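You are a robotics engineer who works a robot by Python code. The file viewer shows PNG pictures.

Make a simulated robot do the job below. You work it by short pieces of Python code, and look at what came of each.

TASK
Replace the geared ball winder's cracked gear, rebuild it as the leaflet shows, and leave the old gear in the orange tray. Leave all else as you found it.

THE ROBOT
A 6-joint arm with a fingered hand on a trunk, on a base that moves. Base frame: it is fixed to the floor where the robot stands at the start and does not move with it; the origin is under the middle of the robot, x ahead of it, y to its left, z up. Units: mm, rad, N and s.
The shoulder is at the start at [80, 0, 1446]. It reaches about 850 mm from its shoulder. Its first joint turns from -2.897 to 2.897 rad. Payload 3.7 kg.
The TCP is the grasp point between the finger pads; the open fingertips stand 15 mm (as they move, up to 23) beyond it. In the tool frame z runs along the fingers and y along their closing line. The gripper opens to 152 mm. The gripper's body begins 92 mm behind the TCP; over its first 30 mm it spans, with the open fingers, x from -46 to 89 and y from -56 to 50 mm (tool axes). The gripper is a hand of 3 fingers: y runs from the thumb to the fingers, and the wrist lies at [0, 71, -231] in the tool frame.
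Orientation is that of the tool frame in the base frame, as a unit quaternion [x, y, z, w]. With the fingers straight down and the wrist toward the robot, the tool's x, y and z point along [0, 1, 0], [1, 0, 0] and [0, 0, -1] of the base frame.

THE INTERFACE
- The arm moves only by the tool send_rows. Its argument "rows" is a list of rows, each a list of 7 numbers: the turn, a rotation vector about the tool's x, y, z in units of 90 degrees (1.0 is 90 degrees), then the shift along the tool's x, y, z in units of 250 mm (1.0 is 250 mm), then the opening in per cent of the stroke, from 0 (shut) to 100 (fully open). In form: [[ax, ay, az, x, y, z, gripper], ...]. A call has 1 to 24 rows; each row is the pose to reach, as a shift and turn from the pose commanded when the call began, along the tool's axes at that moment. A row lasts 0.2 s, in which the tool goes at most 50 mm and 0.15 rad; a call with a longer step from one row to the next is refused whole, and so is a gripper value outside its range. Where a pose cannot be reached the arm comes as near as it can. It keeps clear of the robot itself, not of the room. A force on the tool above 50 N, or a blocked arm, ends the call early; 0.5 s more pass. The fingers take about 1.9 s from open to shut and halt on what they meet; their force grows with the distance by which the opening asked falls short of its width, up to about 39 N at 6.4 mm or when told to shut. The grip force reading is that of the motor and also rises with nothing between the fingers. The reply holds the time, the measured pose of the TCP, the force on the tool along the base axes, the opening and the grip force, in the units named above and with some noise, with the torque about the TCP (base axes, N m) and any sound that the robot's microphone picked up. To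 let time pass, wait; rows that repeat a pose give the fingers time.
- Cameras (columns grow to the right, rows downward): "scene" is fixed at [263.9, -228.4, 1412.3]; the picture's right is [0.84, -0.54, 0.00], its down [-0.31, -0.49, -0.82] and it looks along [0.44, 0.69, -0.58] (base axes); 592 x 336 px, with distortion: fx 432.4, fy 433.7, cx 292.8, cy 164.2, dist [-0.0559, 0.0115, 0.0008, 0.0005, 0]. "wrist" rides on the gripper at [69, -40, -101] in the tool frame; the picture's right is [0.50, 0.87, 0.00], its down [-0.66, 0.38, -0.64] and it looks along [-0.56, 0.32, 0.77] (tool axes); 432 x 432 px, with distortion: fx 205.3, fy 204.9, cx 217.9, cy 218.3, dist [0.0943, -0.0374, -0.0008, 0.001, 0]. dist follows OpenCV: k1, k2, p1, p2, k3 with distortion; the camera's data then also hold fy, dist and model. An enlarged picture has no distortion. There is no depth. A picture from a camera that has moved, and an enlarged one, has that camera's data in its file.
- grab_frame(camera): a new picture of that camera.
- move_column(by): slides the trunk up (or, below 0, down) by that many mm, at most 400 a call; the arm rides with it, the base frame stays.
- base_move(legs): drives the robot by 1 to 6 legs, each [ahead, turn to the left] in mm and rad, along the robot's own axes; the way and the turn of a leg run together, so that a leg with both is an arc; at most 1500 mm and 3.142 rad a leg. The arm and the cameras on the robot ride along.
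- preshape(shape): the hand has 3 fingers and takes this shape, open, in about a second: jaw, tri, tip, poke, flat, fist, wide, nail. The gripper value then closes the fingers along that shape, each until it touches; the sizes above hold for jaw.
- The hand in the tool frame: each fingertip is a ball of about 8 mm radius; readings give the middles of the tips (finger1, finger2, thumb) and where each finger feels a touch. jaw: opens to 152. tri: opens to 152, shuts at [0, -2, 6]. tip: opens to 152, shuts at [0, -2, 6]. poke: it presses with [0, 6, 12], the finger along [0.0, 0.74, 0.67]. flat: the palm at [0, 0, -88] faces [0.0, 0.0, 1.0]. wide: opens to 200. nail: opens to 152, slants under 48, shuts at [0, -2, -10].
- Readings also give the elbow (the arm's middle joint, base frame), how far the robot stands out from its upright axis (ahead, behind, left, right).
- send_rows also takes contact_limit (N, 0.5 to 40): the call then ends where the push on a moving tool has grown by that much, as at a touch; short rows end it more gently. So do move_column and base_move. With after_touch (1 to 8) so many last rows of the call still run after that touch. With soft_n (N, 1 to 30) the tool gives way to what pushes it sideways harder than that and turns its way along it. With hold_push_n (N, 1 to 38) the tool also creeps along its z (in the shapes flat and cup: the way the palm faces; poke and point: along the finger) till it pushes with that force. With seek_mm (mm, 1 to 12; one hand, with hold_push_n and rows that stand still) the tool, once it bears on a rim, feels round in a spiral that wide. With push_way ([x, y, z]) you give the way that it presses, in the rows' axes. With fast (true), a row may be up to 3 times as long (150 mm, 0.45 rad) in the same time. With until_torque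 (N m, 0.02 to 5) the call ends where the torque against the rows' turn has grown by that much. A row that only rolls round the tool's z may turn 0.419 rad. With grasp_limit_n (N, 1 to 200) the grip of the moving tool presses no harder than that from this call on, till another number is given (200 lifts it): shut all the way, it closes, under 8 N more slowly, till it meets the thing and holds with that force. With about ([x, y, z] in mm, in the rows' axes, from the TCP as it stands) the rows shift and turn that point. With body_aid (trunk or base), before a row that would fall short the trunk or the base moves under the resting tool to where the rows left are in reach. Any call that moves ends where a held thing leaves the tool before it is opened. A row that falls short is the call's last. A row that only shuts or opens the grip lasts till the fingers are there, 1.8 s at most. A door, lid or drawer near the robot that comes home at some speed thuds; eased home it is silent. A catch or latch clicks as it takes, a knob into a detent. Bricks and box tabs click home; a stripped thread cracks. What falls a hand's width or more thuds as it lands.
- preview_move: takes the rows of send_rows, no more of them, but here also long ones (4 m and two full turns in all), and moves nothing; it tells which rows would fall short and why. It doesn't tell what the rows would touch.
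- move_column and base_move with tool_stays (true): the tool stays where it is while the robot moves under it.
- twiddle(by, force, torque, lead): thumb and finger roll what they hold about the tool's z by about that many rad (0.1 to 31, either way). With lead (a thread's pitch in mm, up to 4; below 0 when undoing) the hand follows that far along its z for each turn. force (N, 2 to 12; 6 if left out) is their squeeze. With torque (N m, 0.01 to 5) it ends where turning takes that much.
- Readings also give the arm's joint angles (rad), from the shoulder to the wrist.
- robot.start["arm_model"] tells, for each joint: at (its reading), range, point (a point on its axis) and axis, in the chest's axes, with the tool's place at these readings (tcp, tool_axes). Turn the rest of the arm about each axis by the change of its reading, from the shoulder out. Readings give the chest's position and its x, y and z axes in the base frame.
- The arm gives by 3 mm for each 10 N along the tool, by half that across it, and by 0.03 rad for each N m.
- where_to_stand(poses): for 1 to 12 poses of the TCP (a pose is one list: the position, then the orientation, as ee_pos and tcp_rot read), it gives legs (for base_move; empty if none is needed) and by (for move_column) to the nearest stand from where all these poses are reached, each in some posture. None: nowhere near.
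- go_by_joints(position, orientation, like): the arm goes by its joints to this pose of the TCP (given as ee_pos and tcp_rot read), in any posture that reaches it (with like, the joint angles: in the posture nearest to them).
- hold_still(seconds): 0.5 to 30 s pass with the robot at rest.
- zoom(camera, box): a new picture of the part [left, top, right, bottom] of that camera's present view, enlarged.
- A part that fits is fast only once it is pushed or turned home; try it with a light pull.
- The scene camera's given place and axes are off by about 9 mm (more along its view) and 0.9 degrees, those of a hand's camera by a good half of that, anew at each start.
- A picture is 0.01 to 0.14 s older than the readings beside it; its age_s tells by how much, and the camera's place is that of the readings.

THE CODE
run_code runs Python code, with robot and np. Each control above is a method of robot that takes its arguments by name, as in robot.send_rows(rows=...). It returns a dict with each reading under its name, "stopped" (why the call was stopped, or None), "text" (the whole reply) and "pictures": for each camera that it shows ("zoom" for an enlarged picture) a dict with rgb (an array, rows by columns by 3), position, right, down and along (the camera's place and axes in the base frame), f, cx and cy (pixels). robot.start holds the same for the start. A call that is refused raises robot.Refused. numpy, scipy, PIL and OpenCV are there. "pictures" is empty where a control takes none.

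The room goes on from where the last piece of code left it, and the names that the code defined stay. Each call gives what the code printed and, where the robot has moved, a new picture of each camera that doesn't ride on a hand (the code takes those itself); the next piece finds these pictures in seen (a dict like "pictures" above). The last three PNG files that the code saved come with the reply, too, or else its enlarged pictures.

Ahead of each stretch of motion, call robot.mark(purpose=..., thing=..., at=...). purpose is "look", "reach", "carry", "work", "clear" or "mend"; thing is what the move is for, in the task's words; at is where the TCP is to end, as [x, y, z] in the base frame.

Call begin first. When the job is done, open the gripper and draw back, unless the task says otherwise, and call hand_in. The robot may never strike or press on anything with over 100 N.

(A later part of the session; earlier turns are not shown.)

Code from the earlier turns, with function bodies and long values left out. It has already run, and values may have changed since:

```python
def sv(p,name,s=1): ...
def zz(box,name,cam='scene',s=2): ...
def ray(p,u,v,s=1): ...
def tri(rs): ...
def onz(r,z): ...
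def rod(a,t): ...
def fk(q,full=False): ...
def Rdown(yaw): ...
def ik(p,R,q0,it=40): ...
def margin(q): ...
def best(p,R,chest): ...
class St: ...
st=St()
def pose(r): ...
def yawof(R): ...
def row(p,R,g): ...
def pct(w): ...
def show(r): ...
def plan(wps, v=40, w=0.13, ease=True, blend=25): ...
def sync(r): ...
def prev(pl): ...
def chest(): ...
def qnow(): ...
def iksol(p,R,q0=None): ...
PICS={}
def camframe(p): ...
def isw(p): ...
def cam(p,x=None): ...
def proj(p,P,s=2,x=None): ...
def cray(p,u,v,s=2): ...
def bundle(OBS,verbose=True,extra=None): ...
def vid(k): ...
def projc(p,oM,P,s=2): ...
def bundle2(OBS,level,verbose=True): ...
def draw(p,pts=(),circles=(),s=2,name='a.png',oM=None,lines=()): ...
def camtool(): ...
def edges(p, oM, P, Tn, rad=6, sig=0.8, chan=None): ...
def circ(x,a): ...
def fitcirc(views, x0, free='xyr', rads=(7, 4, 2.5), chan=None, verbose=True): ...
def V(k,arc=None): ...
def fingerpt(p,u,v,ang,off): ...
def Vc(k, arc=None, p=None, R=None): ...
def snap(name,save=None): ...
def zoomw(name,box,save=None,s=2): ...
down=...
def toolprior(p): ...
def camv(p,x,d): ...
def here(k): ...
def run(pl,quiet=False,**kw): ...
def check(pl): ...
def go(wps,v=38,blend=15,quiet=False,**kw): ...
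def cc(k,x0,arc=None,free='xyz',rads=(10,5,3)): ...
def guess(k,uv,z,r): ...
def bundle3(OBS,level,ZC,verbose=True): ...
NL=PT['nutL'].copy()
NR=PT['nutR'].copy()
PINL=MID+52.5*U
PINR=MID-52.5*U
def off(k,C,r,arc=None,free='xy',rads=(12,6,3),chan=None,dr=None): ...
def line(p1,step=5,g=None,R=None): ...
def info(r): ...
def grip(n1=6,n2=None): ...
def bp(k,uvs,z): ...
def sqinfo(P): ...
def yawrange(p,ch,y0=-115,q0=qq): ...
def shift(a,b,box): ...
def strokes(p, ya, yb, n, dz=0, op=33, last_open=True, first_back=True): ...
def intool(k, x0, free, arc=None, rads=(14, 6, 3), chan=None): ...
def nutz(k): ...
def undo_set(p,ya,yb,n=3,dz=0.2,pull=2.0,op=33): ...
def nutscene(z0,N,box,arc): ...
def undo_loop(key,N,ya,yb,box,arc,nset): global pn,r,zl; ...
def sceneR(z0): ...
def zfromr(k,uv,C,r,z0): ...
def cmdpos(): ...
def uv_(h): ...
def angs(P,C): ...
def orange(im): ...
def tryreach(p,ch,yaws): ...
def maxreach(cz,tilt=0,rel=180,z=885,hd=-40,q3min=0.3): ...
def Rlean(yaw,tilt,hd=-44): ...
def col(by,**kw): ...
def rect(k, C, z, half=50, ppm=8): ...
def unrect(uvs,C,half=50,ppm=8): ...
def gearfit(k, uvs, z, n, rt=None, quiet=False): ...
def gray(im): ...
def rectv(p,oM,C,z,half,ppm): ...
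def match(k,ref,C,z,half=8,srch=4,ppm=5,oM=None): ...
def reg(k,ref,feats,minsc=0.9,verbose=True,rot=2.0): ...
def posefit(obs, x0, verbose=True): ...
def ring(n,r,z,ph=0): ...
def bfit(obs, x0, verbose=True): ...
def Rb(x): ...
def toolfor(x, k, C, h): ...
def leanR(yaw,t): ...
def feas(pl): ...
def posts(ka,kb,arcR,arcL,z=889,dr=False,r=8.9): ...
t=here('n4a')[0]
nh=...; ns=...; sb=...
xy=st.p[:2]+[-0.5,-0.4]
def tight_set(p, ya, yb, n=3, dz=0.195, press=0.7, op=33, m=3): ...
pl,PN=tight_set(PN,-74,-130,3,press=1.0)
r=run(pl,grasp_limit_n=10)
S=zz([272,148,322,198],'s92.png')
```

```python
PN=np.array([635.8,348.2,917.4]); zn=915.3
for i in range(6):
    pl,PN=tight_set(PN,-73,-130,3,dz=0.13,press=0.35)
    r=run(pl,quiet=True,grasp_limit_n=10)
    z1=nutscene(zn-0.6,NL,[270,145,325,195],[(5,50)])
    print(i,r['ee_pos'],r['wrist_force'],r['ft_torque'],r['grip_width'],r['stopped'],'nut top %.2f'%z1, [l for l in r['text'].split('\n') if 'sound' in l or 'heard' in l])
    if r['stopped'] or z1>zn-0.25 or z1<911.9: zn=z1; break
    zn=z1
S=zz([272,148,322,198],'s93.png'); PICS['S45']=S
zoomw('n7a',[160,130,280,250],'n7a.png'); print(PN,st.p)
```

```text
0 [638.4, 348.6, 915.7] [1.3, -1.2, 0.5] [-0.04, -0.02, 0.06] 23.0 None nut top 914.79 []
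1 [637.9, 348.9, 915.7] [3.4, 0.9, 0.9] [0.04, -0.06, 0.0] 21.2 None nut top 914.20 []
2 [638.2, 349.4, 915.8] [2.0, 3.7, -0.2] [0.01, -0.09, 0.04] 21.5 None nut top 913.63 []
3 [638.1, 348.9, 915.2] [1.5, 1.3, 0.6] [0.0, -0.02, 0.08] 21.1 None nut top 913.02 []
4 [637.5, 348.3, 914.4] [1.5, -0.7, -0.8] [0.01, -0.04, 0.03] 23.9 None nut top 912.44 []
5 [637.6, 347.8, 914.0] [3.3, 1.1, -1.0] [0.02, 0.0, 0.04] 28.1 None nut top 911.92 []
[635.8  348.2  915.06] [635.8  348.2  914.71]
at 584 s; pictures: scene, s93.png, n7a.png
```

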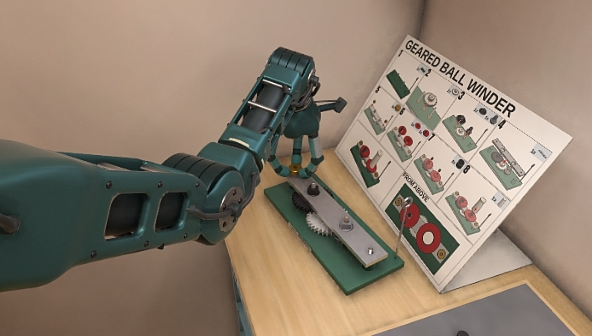

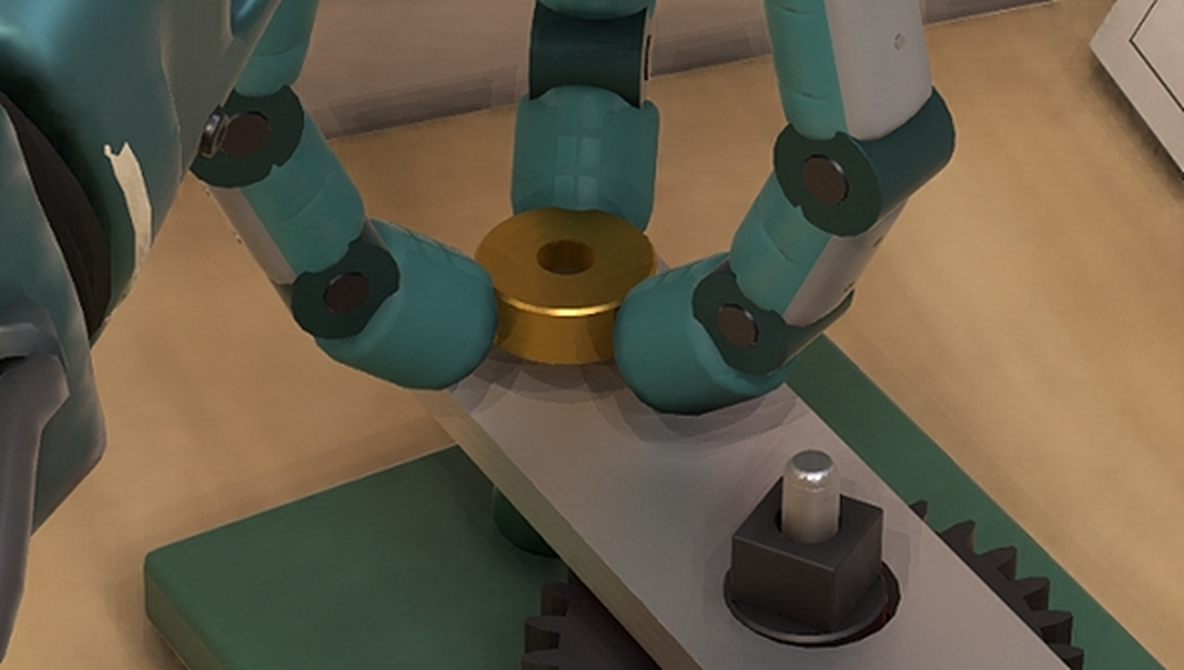

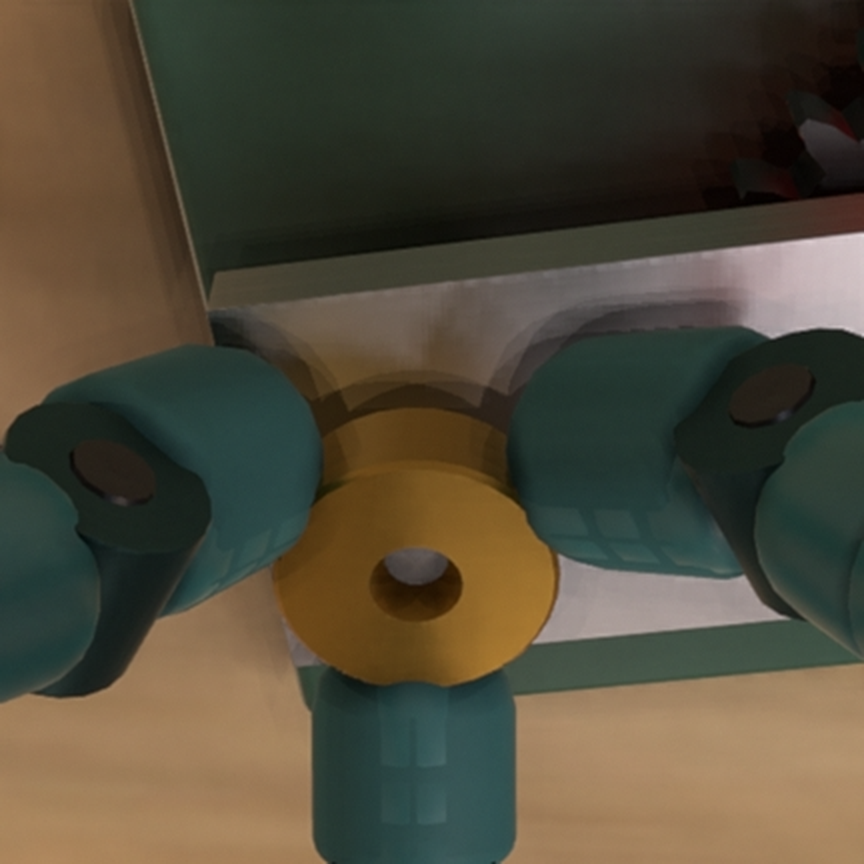

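```python
def one_stroke(p,ya,yb,tq=0.15,n=14,op=33,m=4):
    y=yawof(st.R);q=st.p.copy(); k=int(np.ceil(abs(ya-y)/23)); dq=np.array(p)-q;dq*=min(1,0.68*k/max(np.linalg.norm(dq),1e-6))
    pl=[(q,st.R,pct(op))]+[(q+dq*(j+1)/k,Rdown(a),pct(op)) for j,a in enumerate(np.linspace(y,ya,k+1)[1:])]+[(q+dq,Rdown(ya),0)]
    run(pl,quiet=True,grasp_limit_n=n); q=q+dq
    r=run([(q-[0,0,0.2*(j+1)/m],Rdown(a),0) for j,a in enumerate(np.linspace(ya,yb,m+1)[1:])],quiet=True,until_torque=tq)
    return r
for i in range(7):
    r=one_stroke([636.0,348.2,915.4],-73,-130)
    z1=nutscene(zn-0.2,NL,[270,145,325,195],[(5,50)])
    print(i,r['ee_pos'],'yaw %.1f'%yawof(pose(r)[1]),r['wrist_force'],r['ft_torque'],r['grip_width'],r['gripper_force'],r['stopped'],'nut top %.2f'%z1)
    zo=zn; zn=z1
    if r['stopped'] or (z1>zo-0.06 and z1<911.4): break
print(r['text'][-700:])
S=zz([272,148,322,198],'s94.png'); PICS['S46']=S
```

```text
0 [638.3, 349.4, 914.9] yaw -130.0 [2.1, 1.3, 0.3] [0.03, -0.02, 0.04] 24.0 13.3 None nut top 911.70
1 [637.5, 347.4, 915.4] yaw -130.0 [-1.3, -0.5, -0.4] [0.01, -0.02, 0.04] 23.4 11.8 None nut top 911.52
2 [637.5, 347.6, 915.4] yaw -130.0 [1.8, 1.0, 0.6] [-0.01, 0.02, -0.03] 23.3 9.8 None nut top 911.32
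3 [636.6, 349.0, 915.8] yaw -130.3 [0.5, -0.8, 0.3] [-0.05, 0.01, 0.03] 25.1 9.6 None nut top 911.11
4 [637.3, 348.2, 916.1] yaw -130.2 [-0.5, 1.9, -0.2] [0.02, 0.0, 0.0] 22.3 14.0 None nut top 910.92
5 [637.7, 349.3, 915.0] yaw -130.1 [-0.6, -0.8, -0.5] [-0.04, 0.0, 0.11] 24.3 14.0 None nut top 910.70
6 [637.7, 349.0, 915.3] yaw -110.1 [-0.4, -1.8, 0.0] [-0.02, 0.01, -0.01] 24.8 14.1 stopped in row 4: the torque grew by the amount asked; the commanded pose is now the measured one nut top 910.69
e: [-0.02, 0.01, -0.01]
grip_width: 24.8
gripper_force: 14.1
shape: tip
fingertips: [[16.7, 9.3, 4.5], [-16.8, 10.2, 4.9], [-0.4, -18.3, 4.8]]
touch: [[11.1, 6.7, 4.8], [-11.7, 6.7, 5.3], [-0.6, -13.2, 5.4]]
joint angles: [-0.545, 0.857, 0.0, 0.974, 0.433, -1.278, 2.461]
elbow: [391.3, 145.7, 1113.4]
joints allow a turn about the tool's z of: [0.349, -0.698]
trunk travel left (down, up): [-670.0, 170.0]
robot x, y, heading: [67.6, 0.5, 0.001]
stands out: [677.0, 268.0, 413.0, 304.0]
chest position: [70.1, -0.4, 1309.6]
chest axes: [[1.0, 0.0, -0.0002], [0.0, 1.0, 0.0002], [0.0002, -0.0002, 1.0]]
stopped in row 4: the torque grew by the amount asked; the commanded pose is now the measured one
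at 616 s; pictures: scene, s94.png
```

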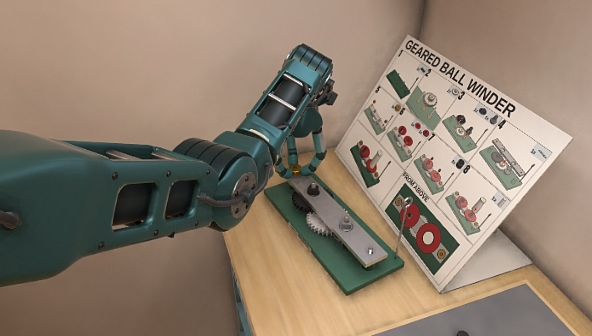

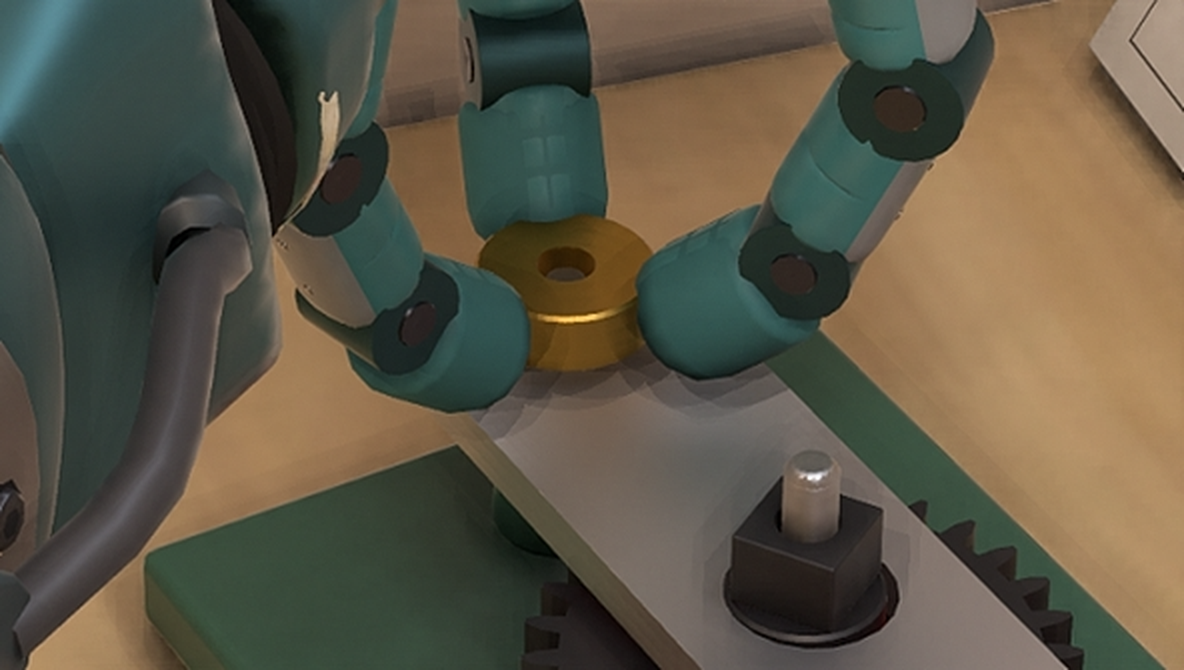

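```python
st.p=cmdpos(); print(st.p,yawof(st.R))
NUT2=np.array([492.6,-24.])
robot.mark(purpose='clear',thing='brass nut',at=[*NL[:2],948])
r=run([(st.p,st.R,pct(35))],quiet=True)
r=go([(np.r_[st.p[:2],948],-112,None)],v=25,quiet=True)
snap('n8')
robot.mark(purpose='reach',thing='second brass nut',at=[*NUT2,874])
wps=[([600,290,952],-116,None),([530,80,925],-132,None),(np.r_[NUT2,905],-138,pct(36)),(np.r_[NUT2,891],-138,pct(36))]
pl=plan(wps,v=40,blend=12); m=feas(pl); print(m); assert min(m)>0.03
r=run(check(pl)); info(r)
zoomw('n9a',[170,140,270,240],'n9a.png'); snap('n9')
d=off('n9a',[*NUT2,870.6],13.3,dr='a.png')
S=zz([272,148,322,198],'s95.png'); PICS['S47']=S
for k in ('S47','S1','S2','S8','S9'):
    try: print(k,fitcirc([V(k,[(-20,130)])],[*NL[:2],911,13.2],'z',rads=(4,2),verbose=False))
    except Exception as e: print(k,e)
```

```text
[637.63 348.32 914.73] -110.14866546020554
[0.43, 0.38, 0.35, 0.33, 0.3, 0.27, 0.24, 0.21, 0.19, 0.17, 0.16, 0.2]
t 622.0 p [490.6 -23.6 892.2] yaw -138.3 tilt [ 0.06 -0.15] F [0.2, -0.2, 0.0] T [-0.01, 0.03, 0.04] w 34.5 gf 0.0 stop: None
tips [[22.9, 12.5, 7.6], [-23.2, 13.5, 5.7], [-0.2, -26.6, 7.3]] touch None meanF None 
circle [492.29 -23.47 870.6   13.3 ] n 89 med 0.3
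tool [489.58 -23.05 891.59] offset [ 2.71 -0.42]
S47 [636.64 348.48 910.94  13.2 ]
S1 [636.64 348.48 911.09  13.2 ]
S2 [636.64 348.48 911.    13.2 ]
S8 [636.64 348.48 911.03  13.2 ]
S9 [636.64 348.48 910.94  13.2 ]
at 622 s; pictures: scene, n9a.png, a.png, s95.png
```

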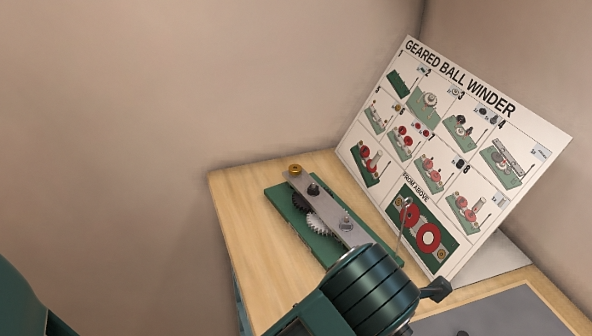

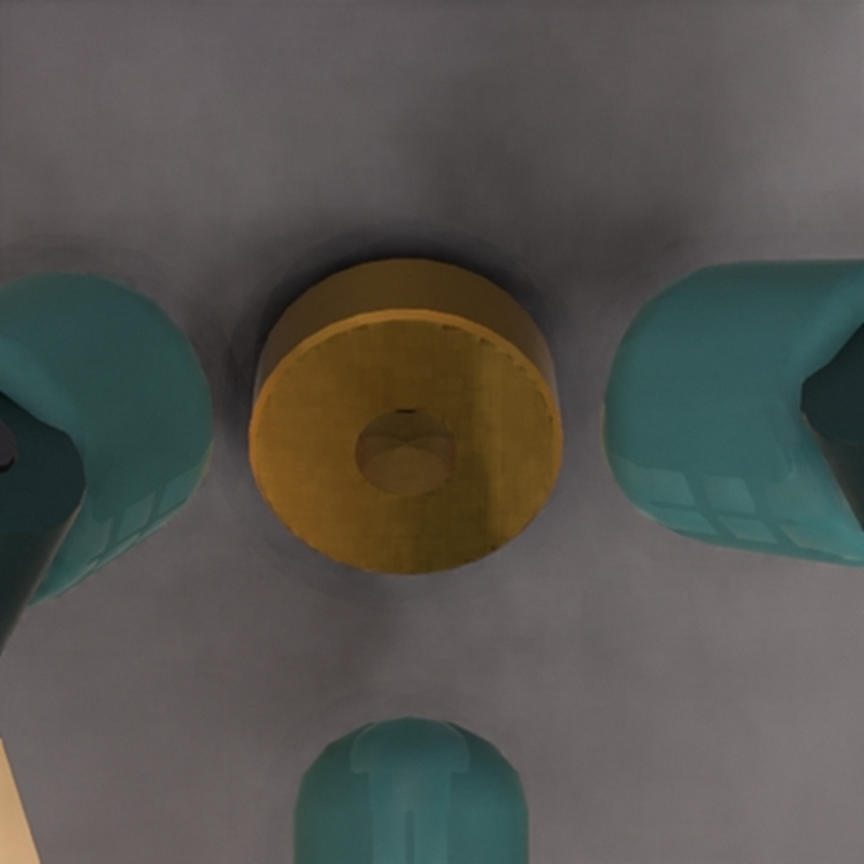

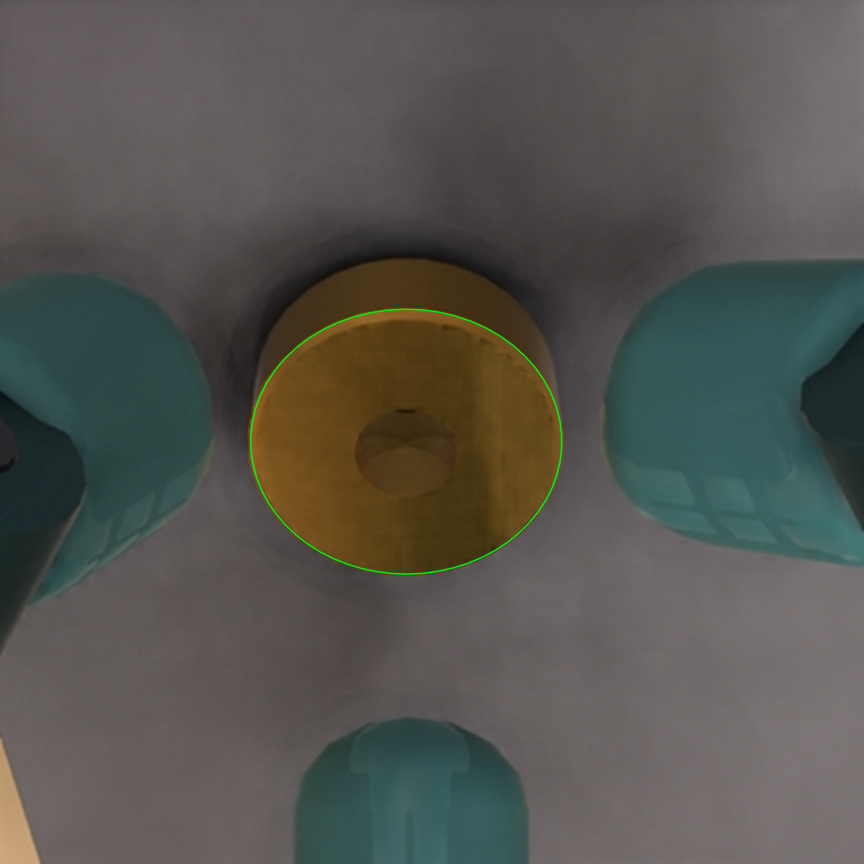

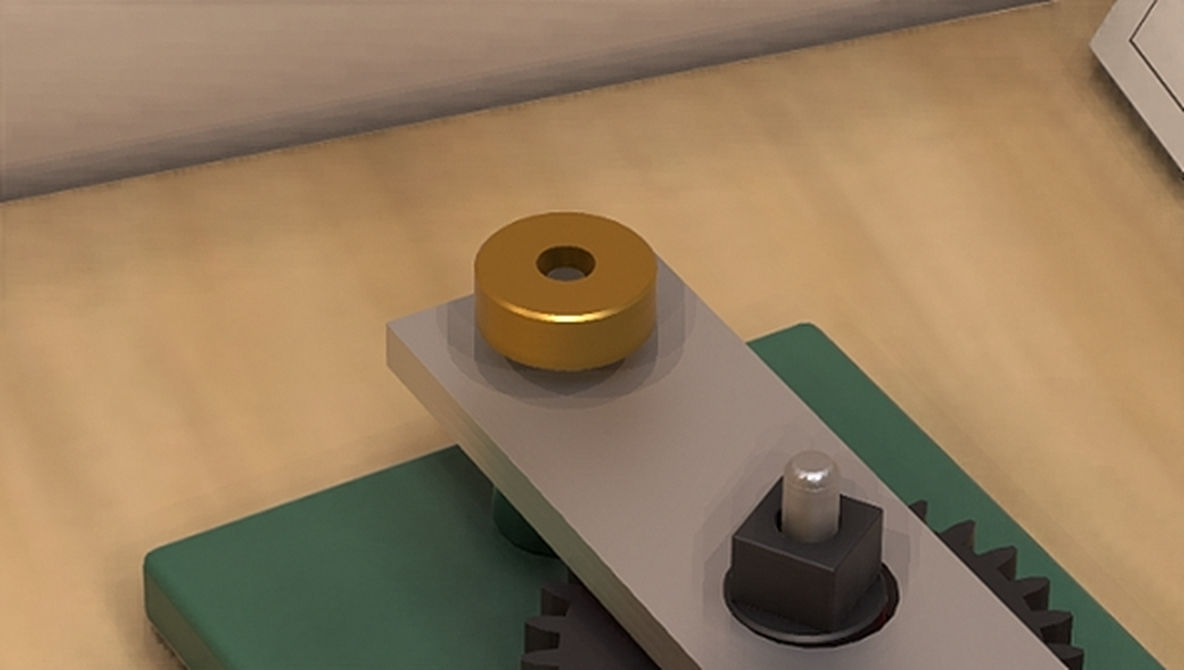

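```python
xy=st.p[:2]+[2.2,-0.3]
r=run(line(np.r_[xy,880],step=6),quiet=True)
r=down(873.0,step=2.5,limit=2.5); info(r); print(st.p)
r=run([(st.p,st.R,0)]*2,grasp_limit_n=6); info(r)
r=run([(st.p,st.R,0)]*2,grasp_limit_n=10); info(r)
zoomw('n10a',[170,150,270,250],'n10a.png'); print(here('n10a')[0], intool('n10a',[0,0,-3.5,4.35],'xy'),intool('n4a',[0,0,-3.5,4.35],'xy'))
```

```text
t 623.8 p [493.  -23.8 874.7] yaw -138.3 tilt [ 0.01 -0.26] F [-0.7, 0.3, 0.2] T [0.01, -0.02, 0.01] w 34.5 gf 0.2 stop: None
tips [[22.9, 12.5, 7.6], [-23.2, 13.5, 5.7], [-0.2, -26.6, 7.3]] touch None meanF None 
[494.8 -24.3 873. ]
t 625.0 p [492.8 -23.7 874.5] yaw -138.3 tilt [ 0.01 -0.26] F [0.3, -0.1, 0.8] T [0.01, -0.02, -0.03] w 20.1 gf 6.0 stop: None
tips [[17.6, 10.3, 6.2], [-17.1, 9.9, 6.1], [-0.6, -18.9, 6.5]] touch [[11.5, 6.8, 5.8], [-12.5, 5.9, 6.2], [0.1, -13.0, 6.1]] meanF [-0.03, -0.14, 0.33] 
t 625.8 p [492.8 -23.7 874.6] yaw -138.3 tilt [ 0.01 -0.26] F [-0.5, 0.6, 0.5] T [0.01, 0.04, 0.0] w 21.1 gf 9.3 stop: None
tips [[15.7, 9.2, 5.9], [-16.4, 8.8, 5.5], [-0.1, -17.1, 5.9]] touch [[10.7, 6.9, 6.2], [-11.7, 6.3, 5.5], [-0.3, -12.3, 5.3]] meanF [-0.1, -0.11, 0.19] 
[492.03 -23.83 874.42] [-0.87 -0.5  -3.5   4.35] [-0.27  0.2  -3.5   4.35]
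at 626 s; pictures: scene, n10a.png
```

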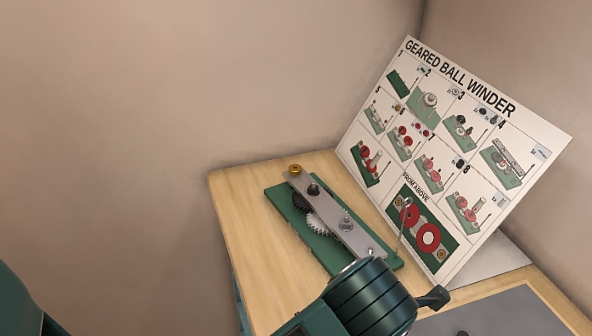

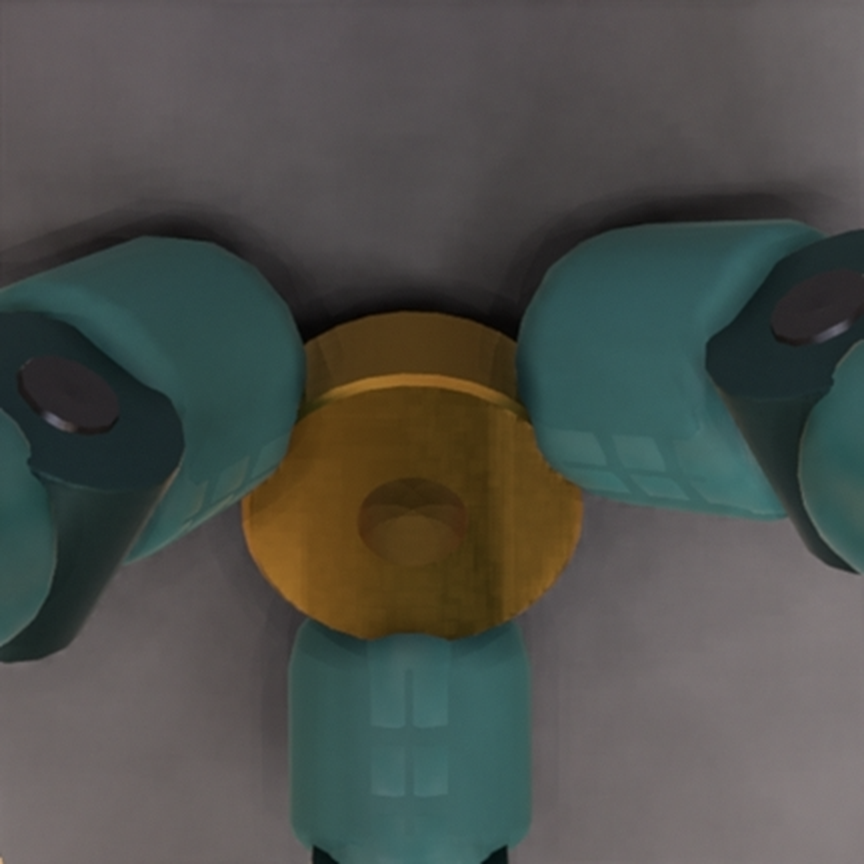

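```python
robot.mark(purpose='carry',thing='second brass nut',at=[*NR[:2],920])
wps=[([497,-20,905],None,None),([565,105,942],-128,None),([600,113,943],-120,None),(np.r_[NR[:2],941],-110,None),(np.r_[NR[:2],933],-107,None)]
pl=plan(wps,v=28,blend=8); m=feas(pl); print(len(pl),m); assert min(m)>0.03
r=run(check(pl)); info(r)
zoomw('n11a',[160,130,280,250],'n11a.png'); snap('n11','n11.png'); print(here('n11')[0])
S=zz([345,220,400,270],'s96.png'); PICS['S48']=S
```

```text
11 [0.22, 0.17, 0.17, 0.18, 0.18, 0.19, 0.2, 0.22, 0.22, 0.21, 0.21]
t 628.5 p [624.5 108.  934.2] yaw -107.5 tilt [-0.31  0.28] F [-0.8, -0.8, -1.0] T [-0.02, 0.0, 0.02] w 20.8 gf 10.0 stop: None
tips [[15.7, 9.2, 5.9], [-16.4, 8.8, 5.5], [-0.1, -17.1, 5.9]] touch [[10.8, 7.0, 5.6], [-11.1, 5.8, 6.4], [-0.4, -12.9, 6.2]] meanF None 
[623.89 107.99 933.71]
at 628 s; pictures: scene, n11a.png, n11.png, s96.png
```

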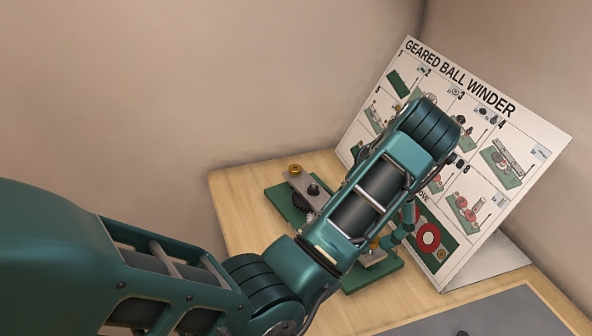

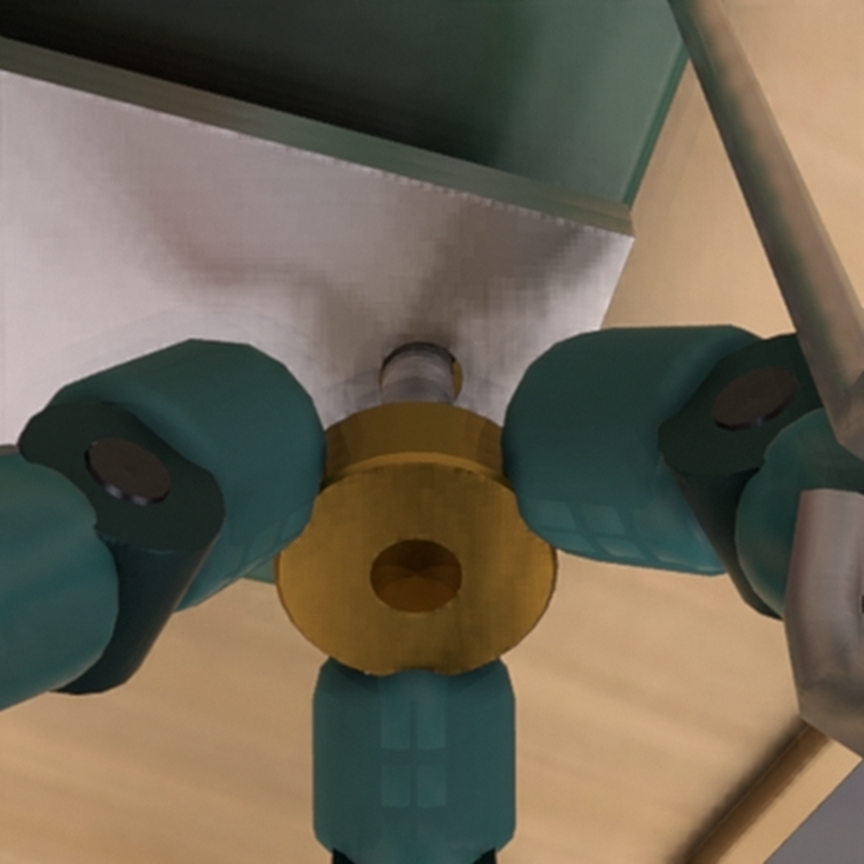

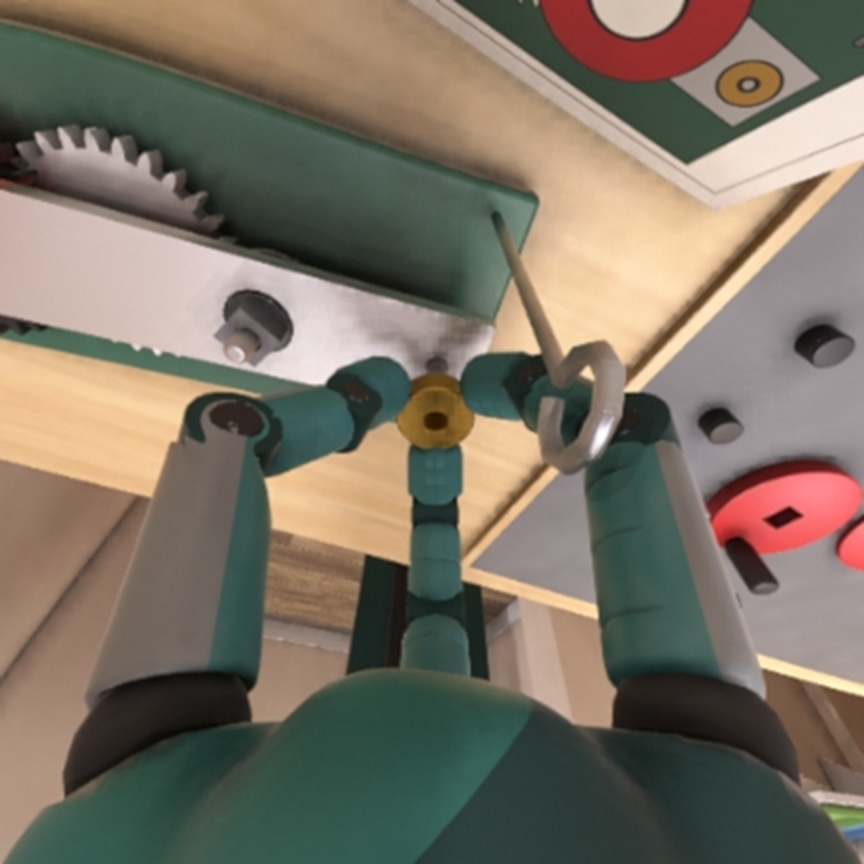

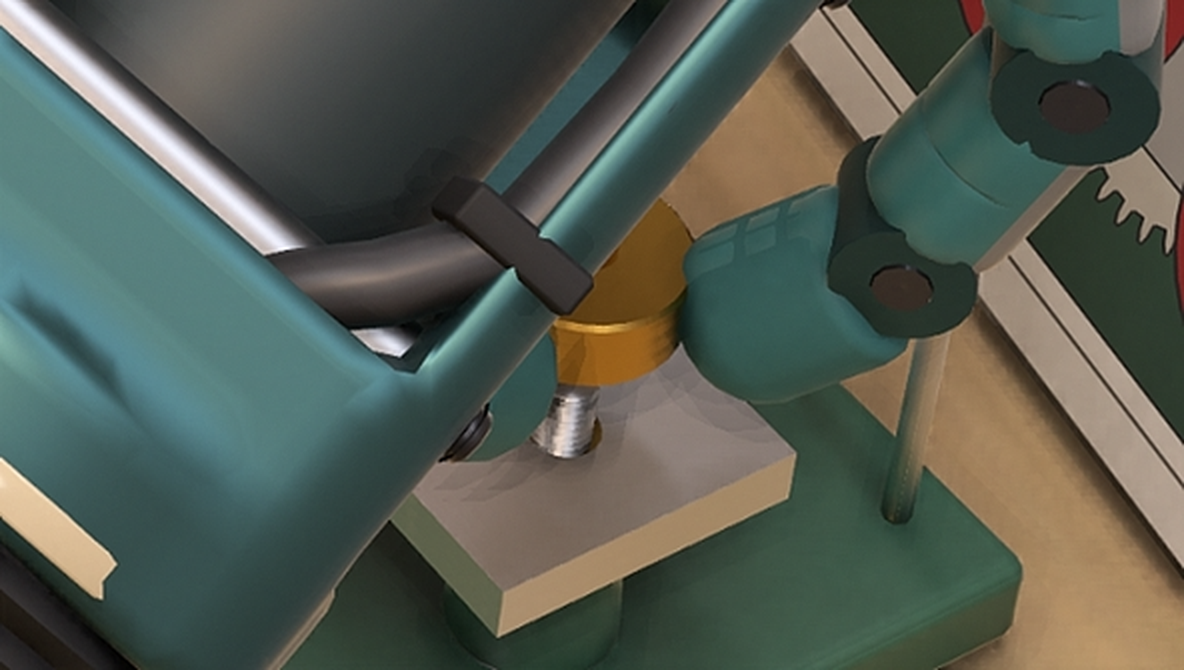

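```python
t=here('n11a')[0]
for dz in (-1,0,1):
    sb=bp('n11a',[(417,374)],897-dz)[0]
    nh=fitcirc([V('n11a')],[*t[:2],t[2]-3.5,4.35],'xy',rads=(8,4,2),verbose=False)
    pt=bp('n11',[(237,353)],920.3-dz)[0]
    ns=fitcirc([V('S48',[(-150,-85),(-5,8)])],[*NR[:2],t[2]+dz-3.9,13.25],'xy',rads=(8,4,2),verbose=False)
    print(dz,'nut-stud wrist',(nh[:2]-sb[:2]).round(2),'via pin',((nh[:2]-pt[:2])-(NR[:2]-PINR[:2])).round(2),'scene',(ns[:2]-NR[:2]).round(2),'nut-tool',(nh[:2]-t[:2]).round(2))
draw(PICS['S48'],circles=[(ns[:3],13.25),(ns[:3]-[0,0,9.2],13.3),(np.r_[NR[:2],897],4)],name='a.png'); draw(PICS['n11a'],circles=[(sb[:3],4),(nh[:3],4.35)],oM=V('n11a')[1],name='b.png')
```

```text
-1 nut-stud wrist [-3.1  -0.72] via pin [-3.22  0.4 ] scene [-0.35  0.29] nut-tool [-0.86 -0.19]
0 nut-stud wrist [-2.53 -0.6 ] via pin [-2.57 -0.01] scene [-1.08 -0.38] nut-tool [-0.86 -0.19]
1 nut-stud wrist [-1.96 -0.49] via pin [-1.92 -0.41] scene [-1.81 -1.04] nut-tool [-0.86 -0.19]
at 628 s; pictures: a.png, b.png
```

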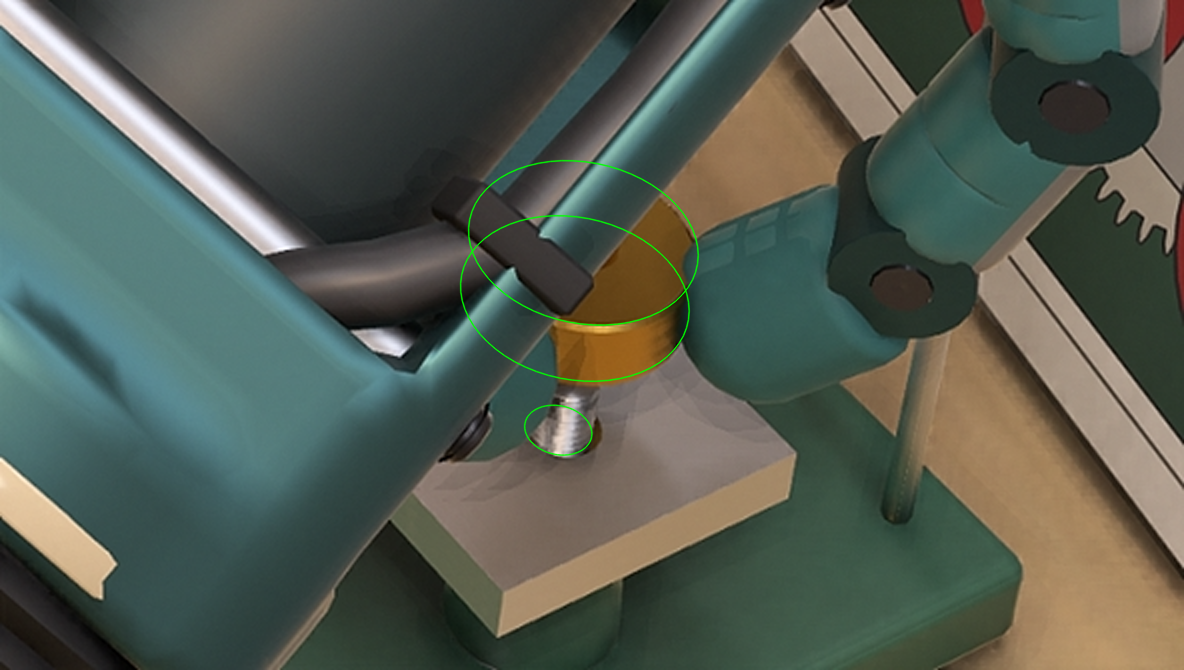

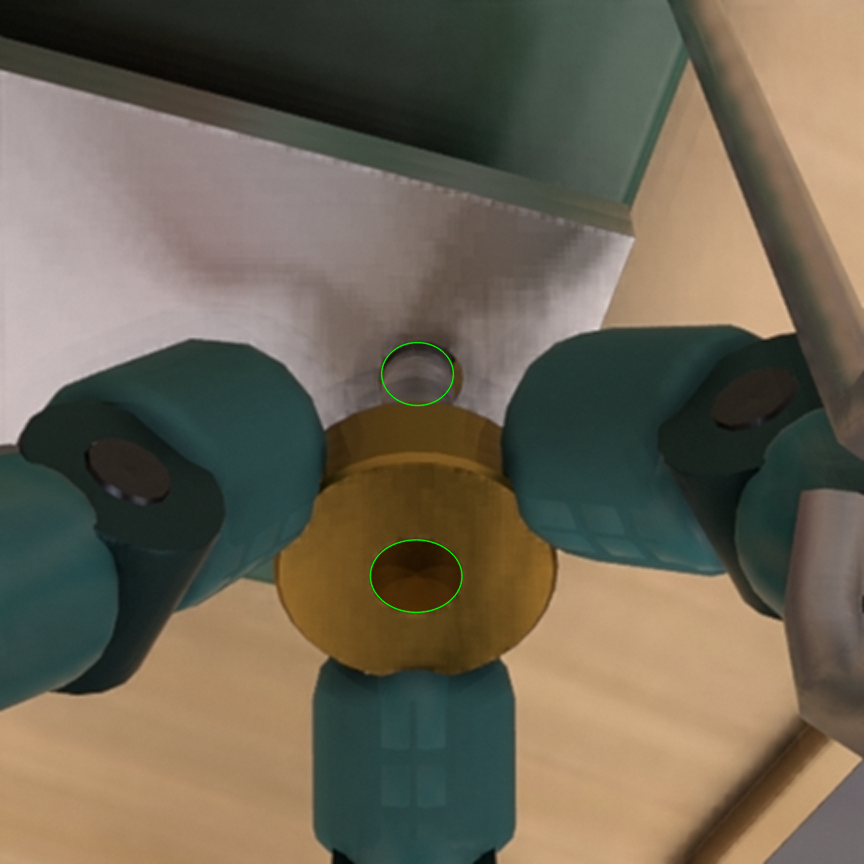

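```python
xy=st.p[:2]+[1.7,0.5]
pl=[(np.r_[xy,z],st.R,0) for z in (931.5,929,926.5,924,922,920,918,916)]
r=run(pl,contact_limit=3); info(r); print(st.p)
zoomw('n12a',[160,130,280,250],'n12a.png'); print(here('n12a')[0], sceneR(906.5))
S=zz([345,220,400,270],'s97.png'); PICS['S49']=S
```

```text
t 630.8 p [625.5 108.2 918.1] yaw -107.6 tilt [-0.32  0.17] F [0.0, 0.2, 1.6] T [0.02, -0.03, 0.0] w 20.8 gf 9.4 stop: stopped in row 8: the force on the tool changed by as much as was asked; the commanded pose now lies on the row's line, as far along as the tool got
tips [[15.7, 9.2, 5.9], [-16.4, 8.8, 5.5], [-0.1, -17.1, 5.9]] touch [[10.4, 7.5, 6.1], [-11.6, 5.3, 6.4], [-0.2, -13.7, 6.0]] meanF None 
[626.74 109.   918.1 ]
[624.92 108.72 918.77] 906.7654303219658
at 631 s; pictures: scene, n12a.png, s97.png
```

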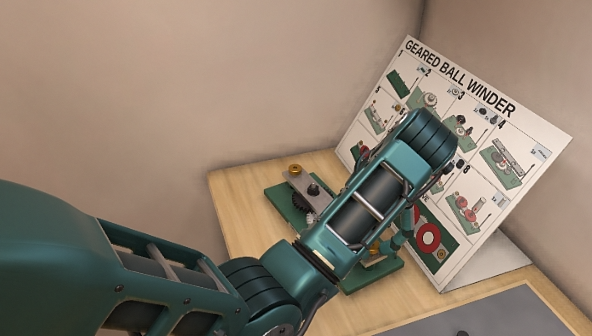

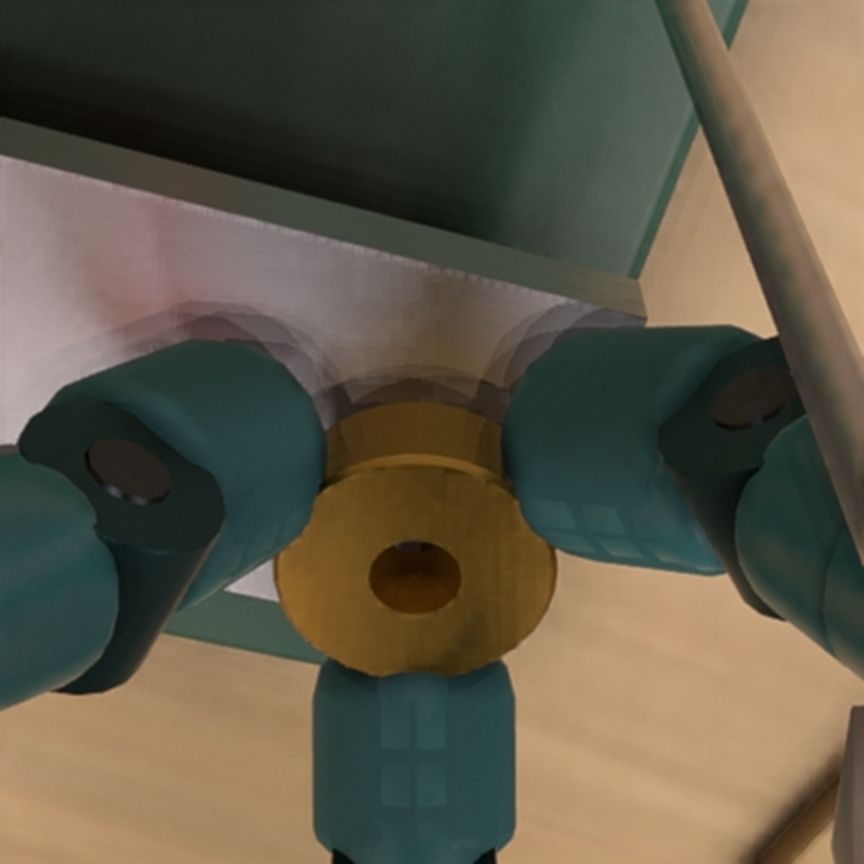

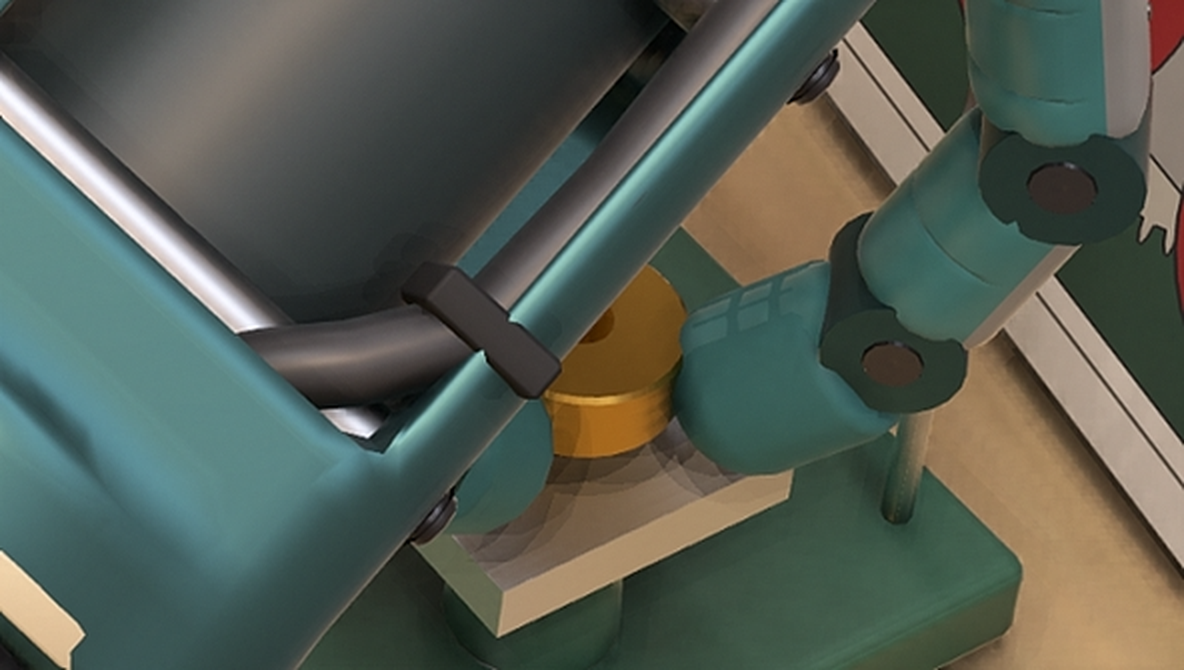

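```python
def tight2(p,ya,yb,n=4,dz=0.1,press=0.4,op=33,m=2):
    # starts and ends holding the nut at ya
    pl=[];p=np.array(p,float);q=st.p.copy();y=yawof(st.R)
    for i in range(n):
        dn=dz+press
        pl+=[(q-[0,0,dn*(j+1)/m],Rdown(a),0) for j,a in enumerate(np.linspace(y,yb,m+1)[1:])]
        q=q-[0,0,dn];p[2]-=dz
        pl.append((q.copy(),Rdown(yb),pct(op)))
        dq=p-q;dq*=min(1,0.66*m/max(np.linalg.norm(dq),1e-6))
        pl+=[(q+dq*(j+1)/m,Rdown(a),pct(op)) for j,a in enumerate(np.linspace(yb,ya,m+1)[1:])]; q=q+dq
        pl.append((q.copy(),Rdown(ya),0)); y=ya
    return pl,p
robot.mark(purpose='work',thing='second brass nut',at=[*NR[:2],915])
PN=np.array([626.2,108.8,917.8]); zn=906.77
pl,PN=tight2(PN,-105.5,-151,4,dz=0.1,press=0.8)
r=run(pl,grasp_limit_n=10); info(r); z1=sceneR(zn-0.5); print(st.p,PN,z1)
zoomw('n13a',[160,130,280,250],'n13a.png');
```

```text
t 643.0 p [624.5 110.1 918.8] yaw -106.0 tilt [-0.15 -0.21] F [-0.5, -0.6, 0.2] T [0.0, 0.0, 0.02] w 23.1 gf 8.0 stop: None
tips [[16.9, 9.8, 5.8], [-16.0, 9.7, 5.2], [-0.1, -18.9, 5.9]] touch [[12.3, 8.5, 5.4], [-11.8, 6.3, 7.2], [1.2, -12.5, 6.7]] meanF None 
[626.2 108.8 917.4] [626.2 108.8 917.4] 906.1944849673649
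at 643 s; pictures: scene, n13a.png
```

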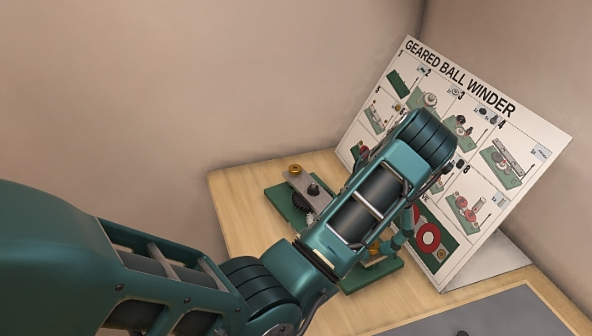

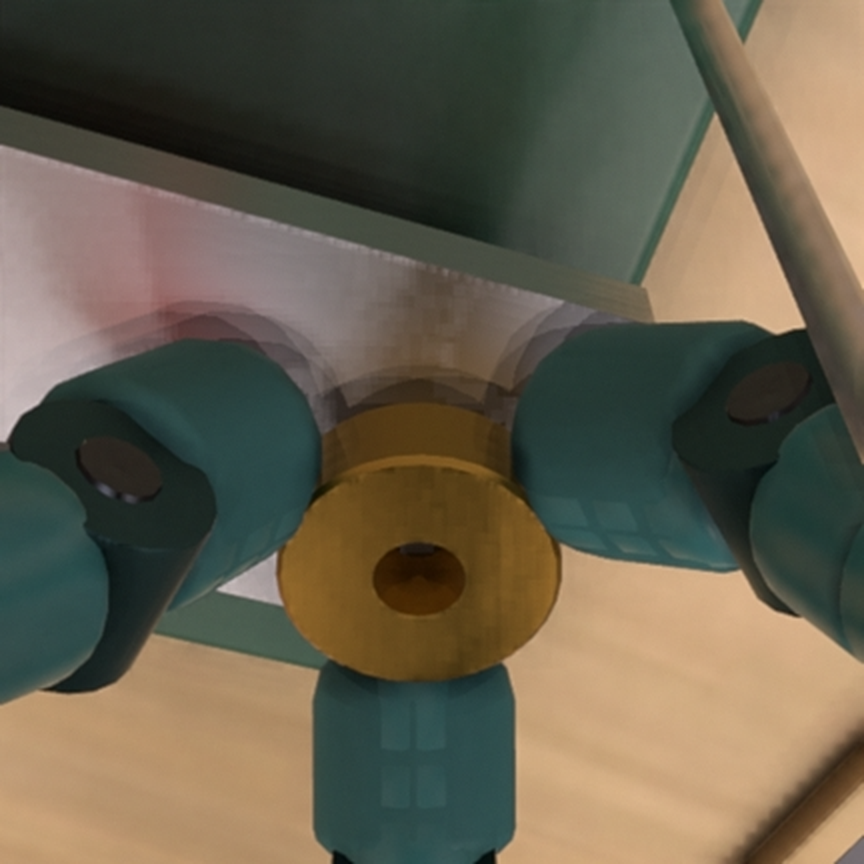

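```python
zn=z1; PN[1]-=0.4
for i in range(6):
    pl,PN=tight2(PN,-105.5,-151,4,dz=0.115,press=0.3)
    r=run(pl,quiet=True,grasp_limit_n=10)
    z1=sceneR(zn-0.6)
    print(i,r['ee_pos'],r['wrist_force'],r['ft_torque'],r['grip_width'],r['stopped'],'nut %.2f'%z1)
    if r['stopped'] or z1>zn-0.25 or z1<902.7: zn=z1; break
    zn=z1
zoomw('n14a',[160,130,280,250],'n14a.png'); print(PN,st.p)
S=zz([345,220,400,270],'s98.png')
```

```text
0 [625.0, 107.0, 917.9] [0.0, 0.1, -0.1] [0.02, 0.02, 0.0] 25.5 None nut 905.60
1 [625.0, 107.5, 917.9] [0.0, -0.7, -0.7] [0.0, -0.01, -0.02] 23.0 None nut 904.99
2 [624.0, 108.3, 916.5] [0.4, 0.8, 0.4] [-0.01, -0.01, 0.02] 23.8 None nut 904.42
3 [625.0, 108.6, 916.9] [0.3, 0.1, 0.0] [-0.03, -0.02, -0.02] 24.3 None nut 903.83
4 [624.8, 109.1, 915.2] [0.1, -0.6, -0.3] [0.02, -0.03, 0.04] 21.8 None nut 903.27
5 [624.6, 108.8, 915.1] [0.4, 0.4, 0.0] [0.0, 0.02, -0.02] 24.0 None nut 902.68
[626.2  108.4  914.64] [626.2  108.4  914.64]
at 712 s; pictures: scene, n14a.png, s98.png
```

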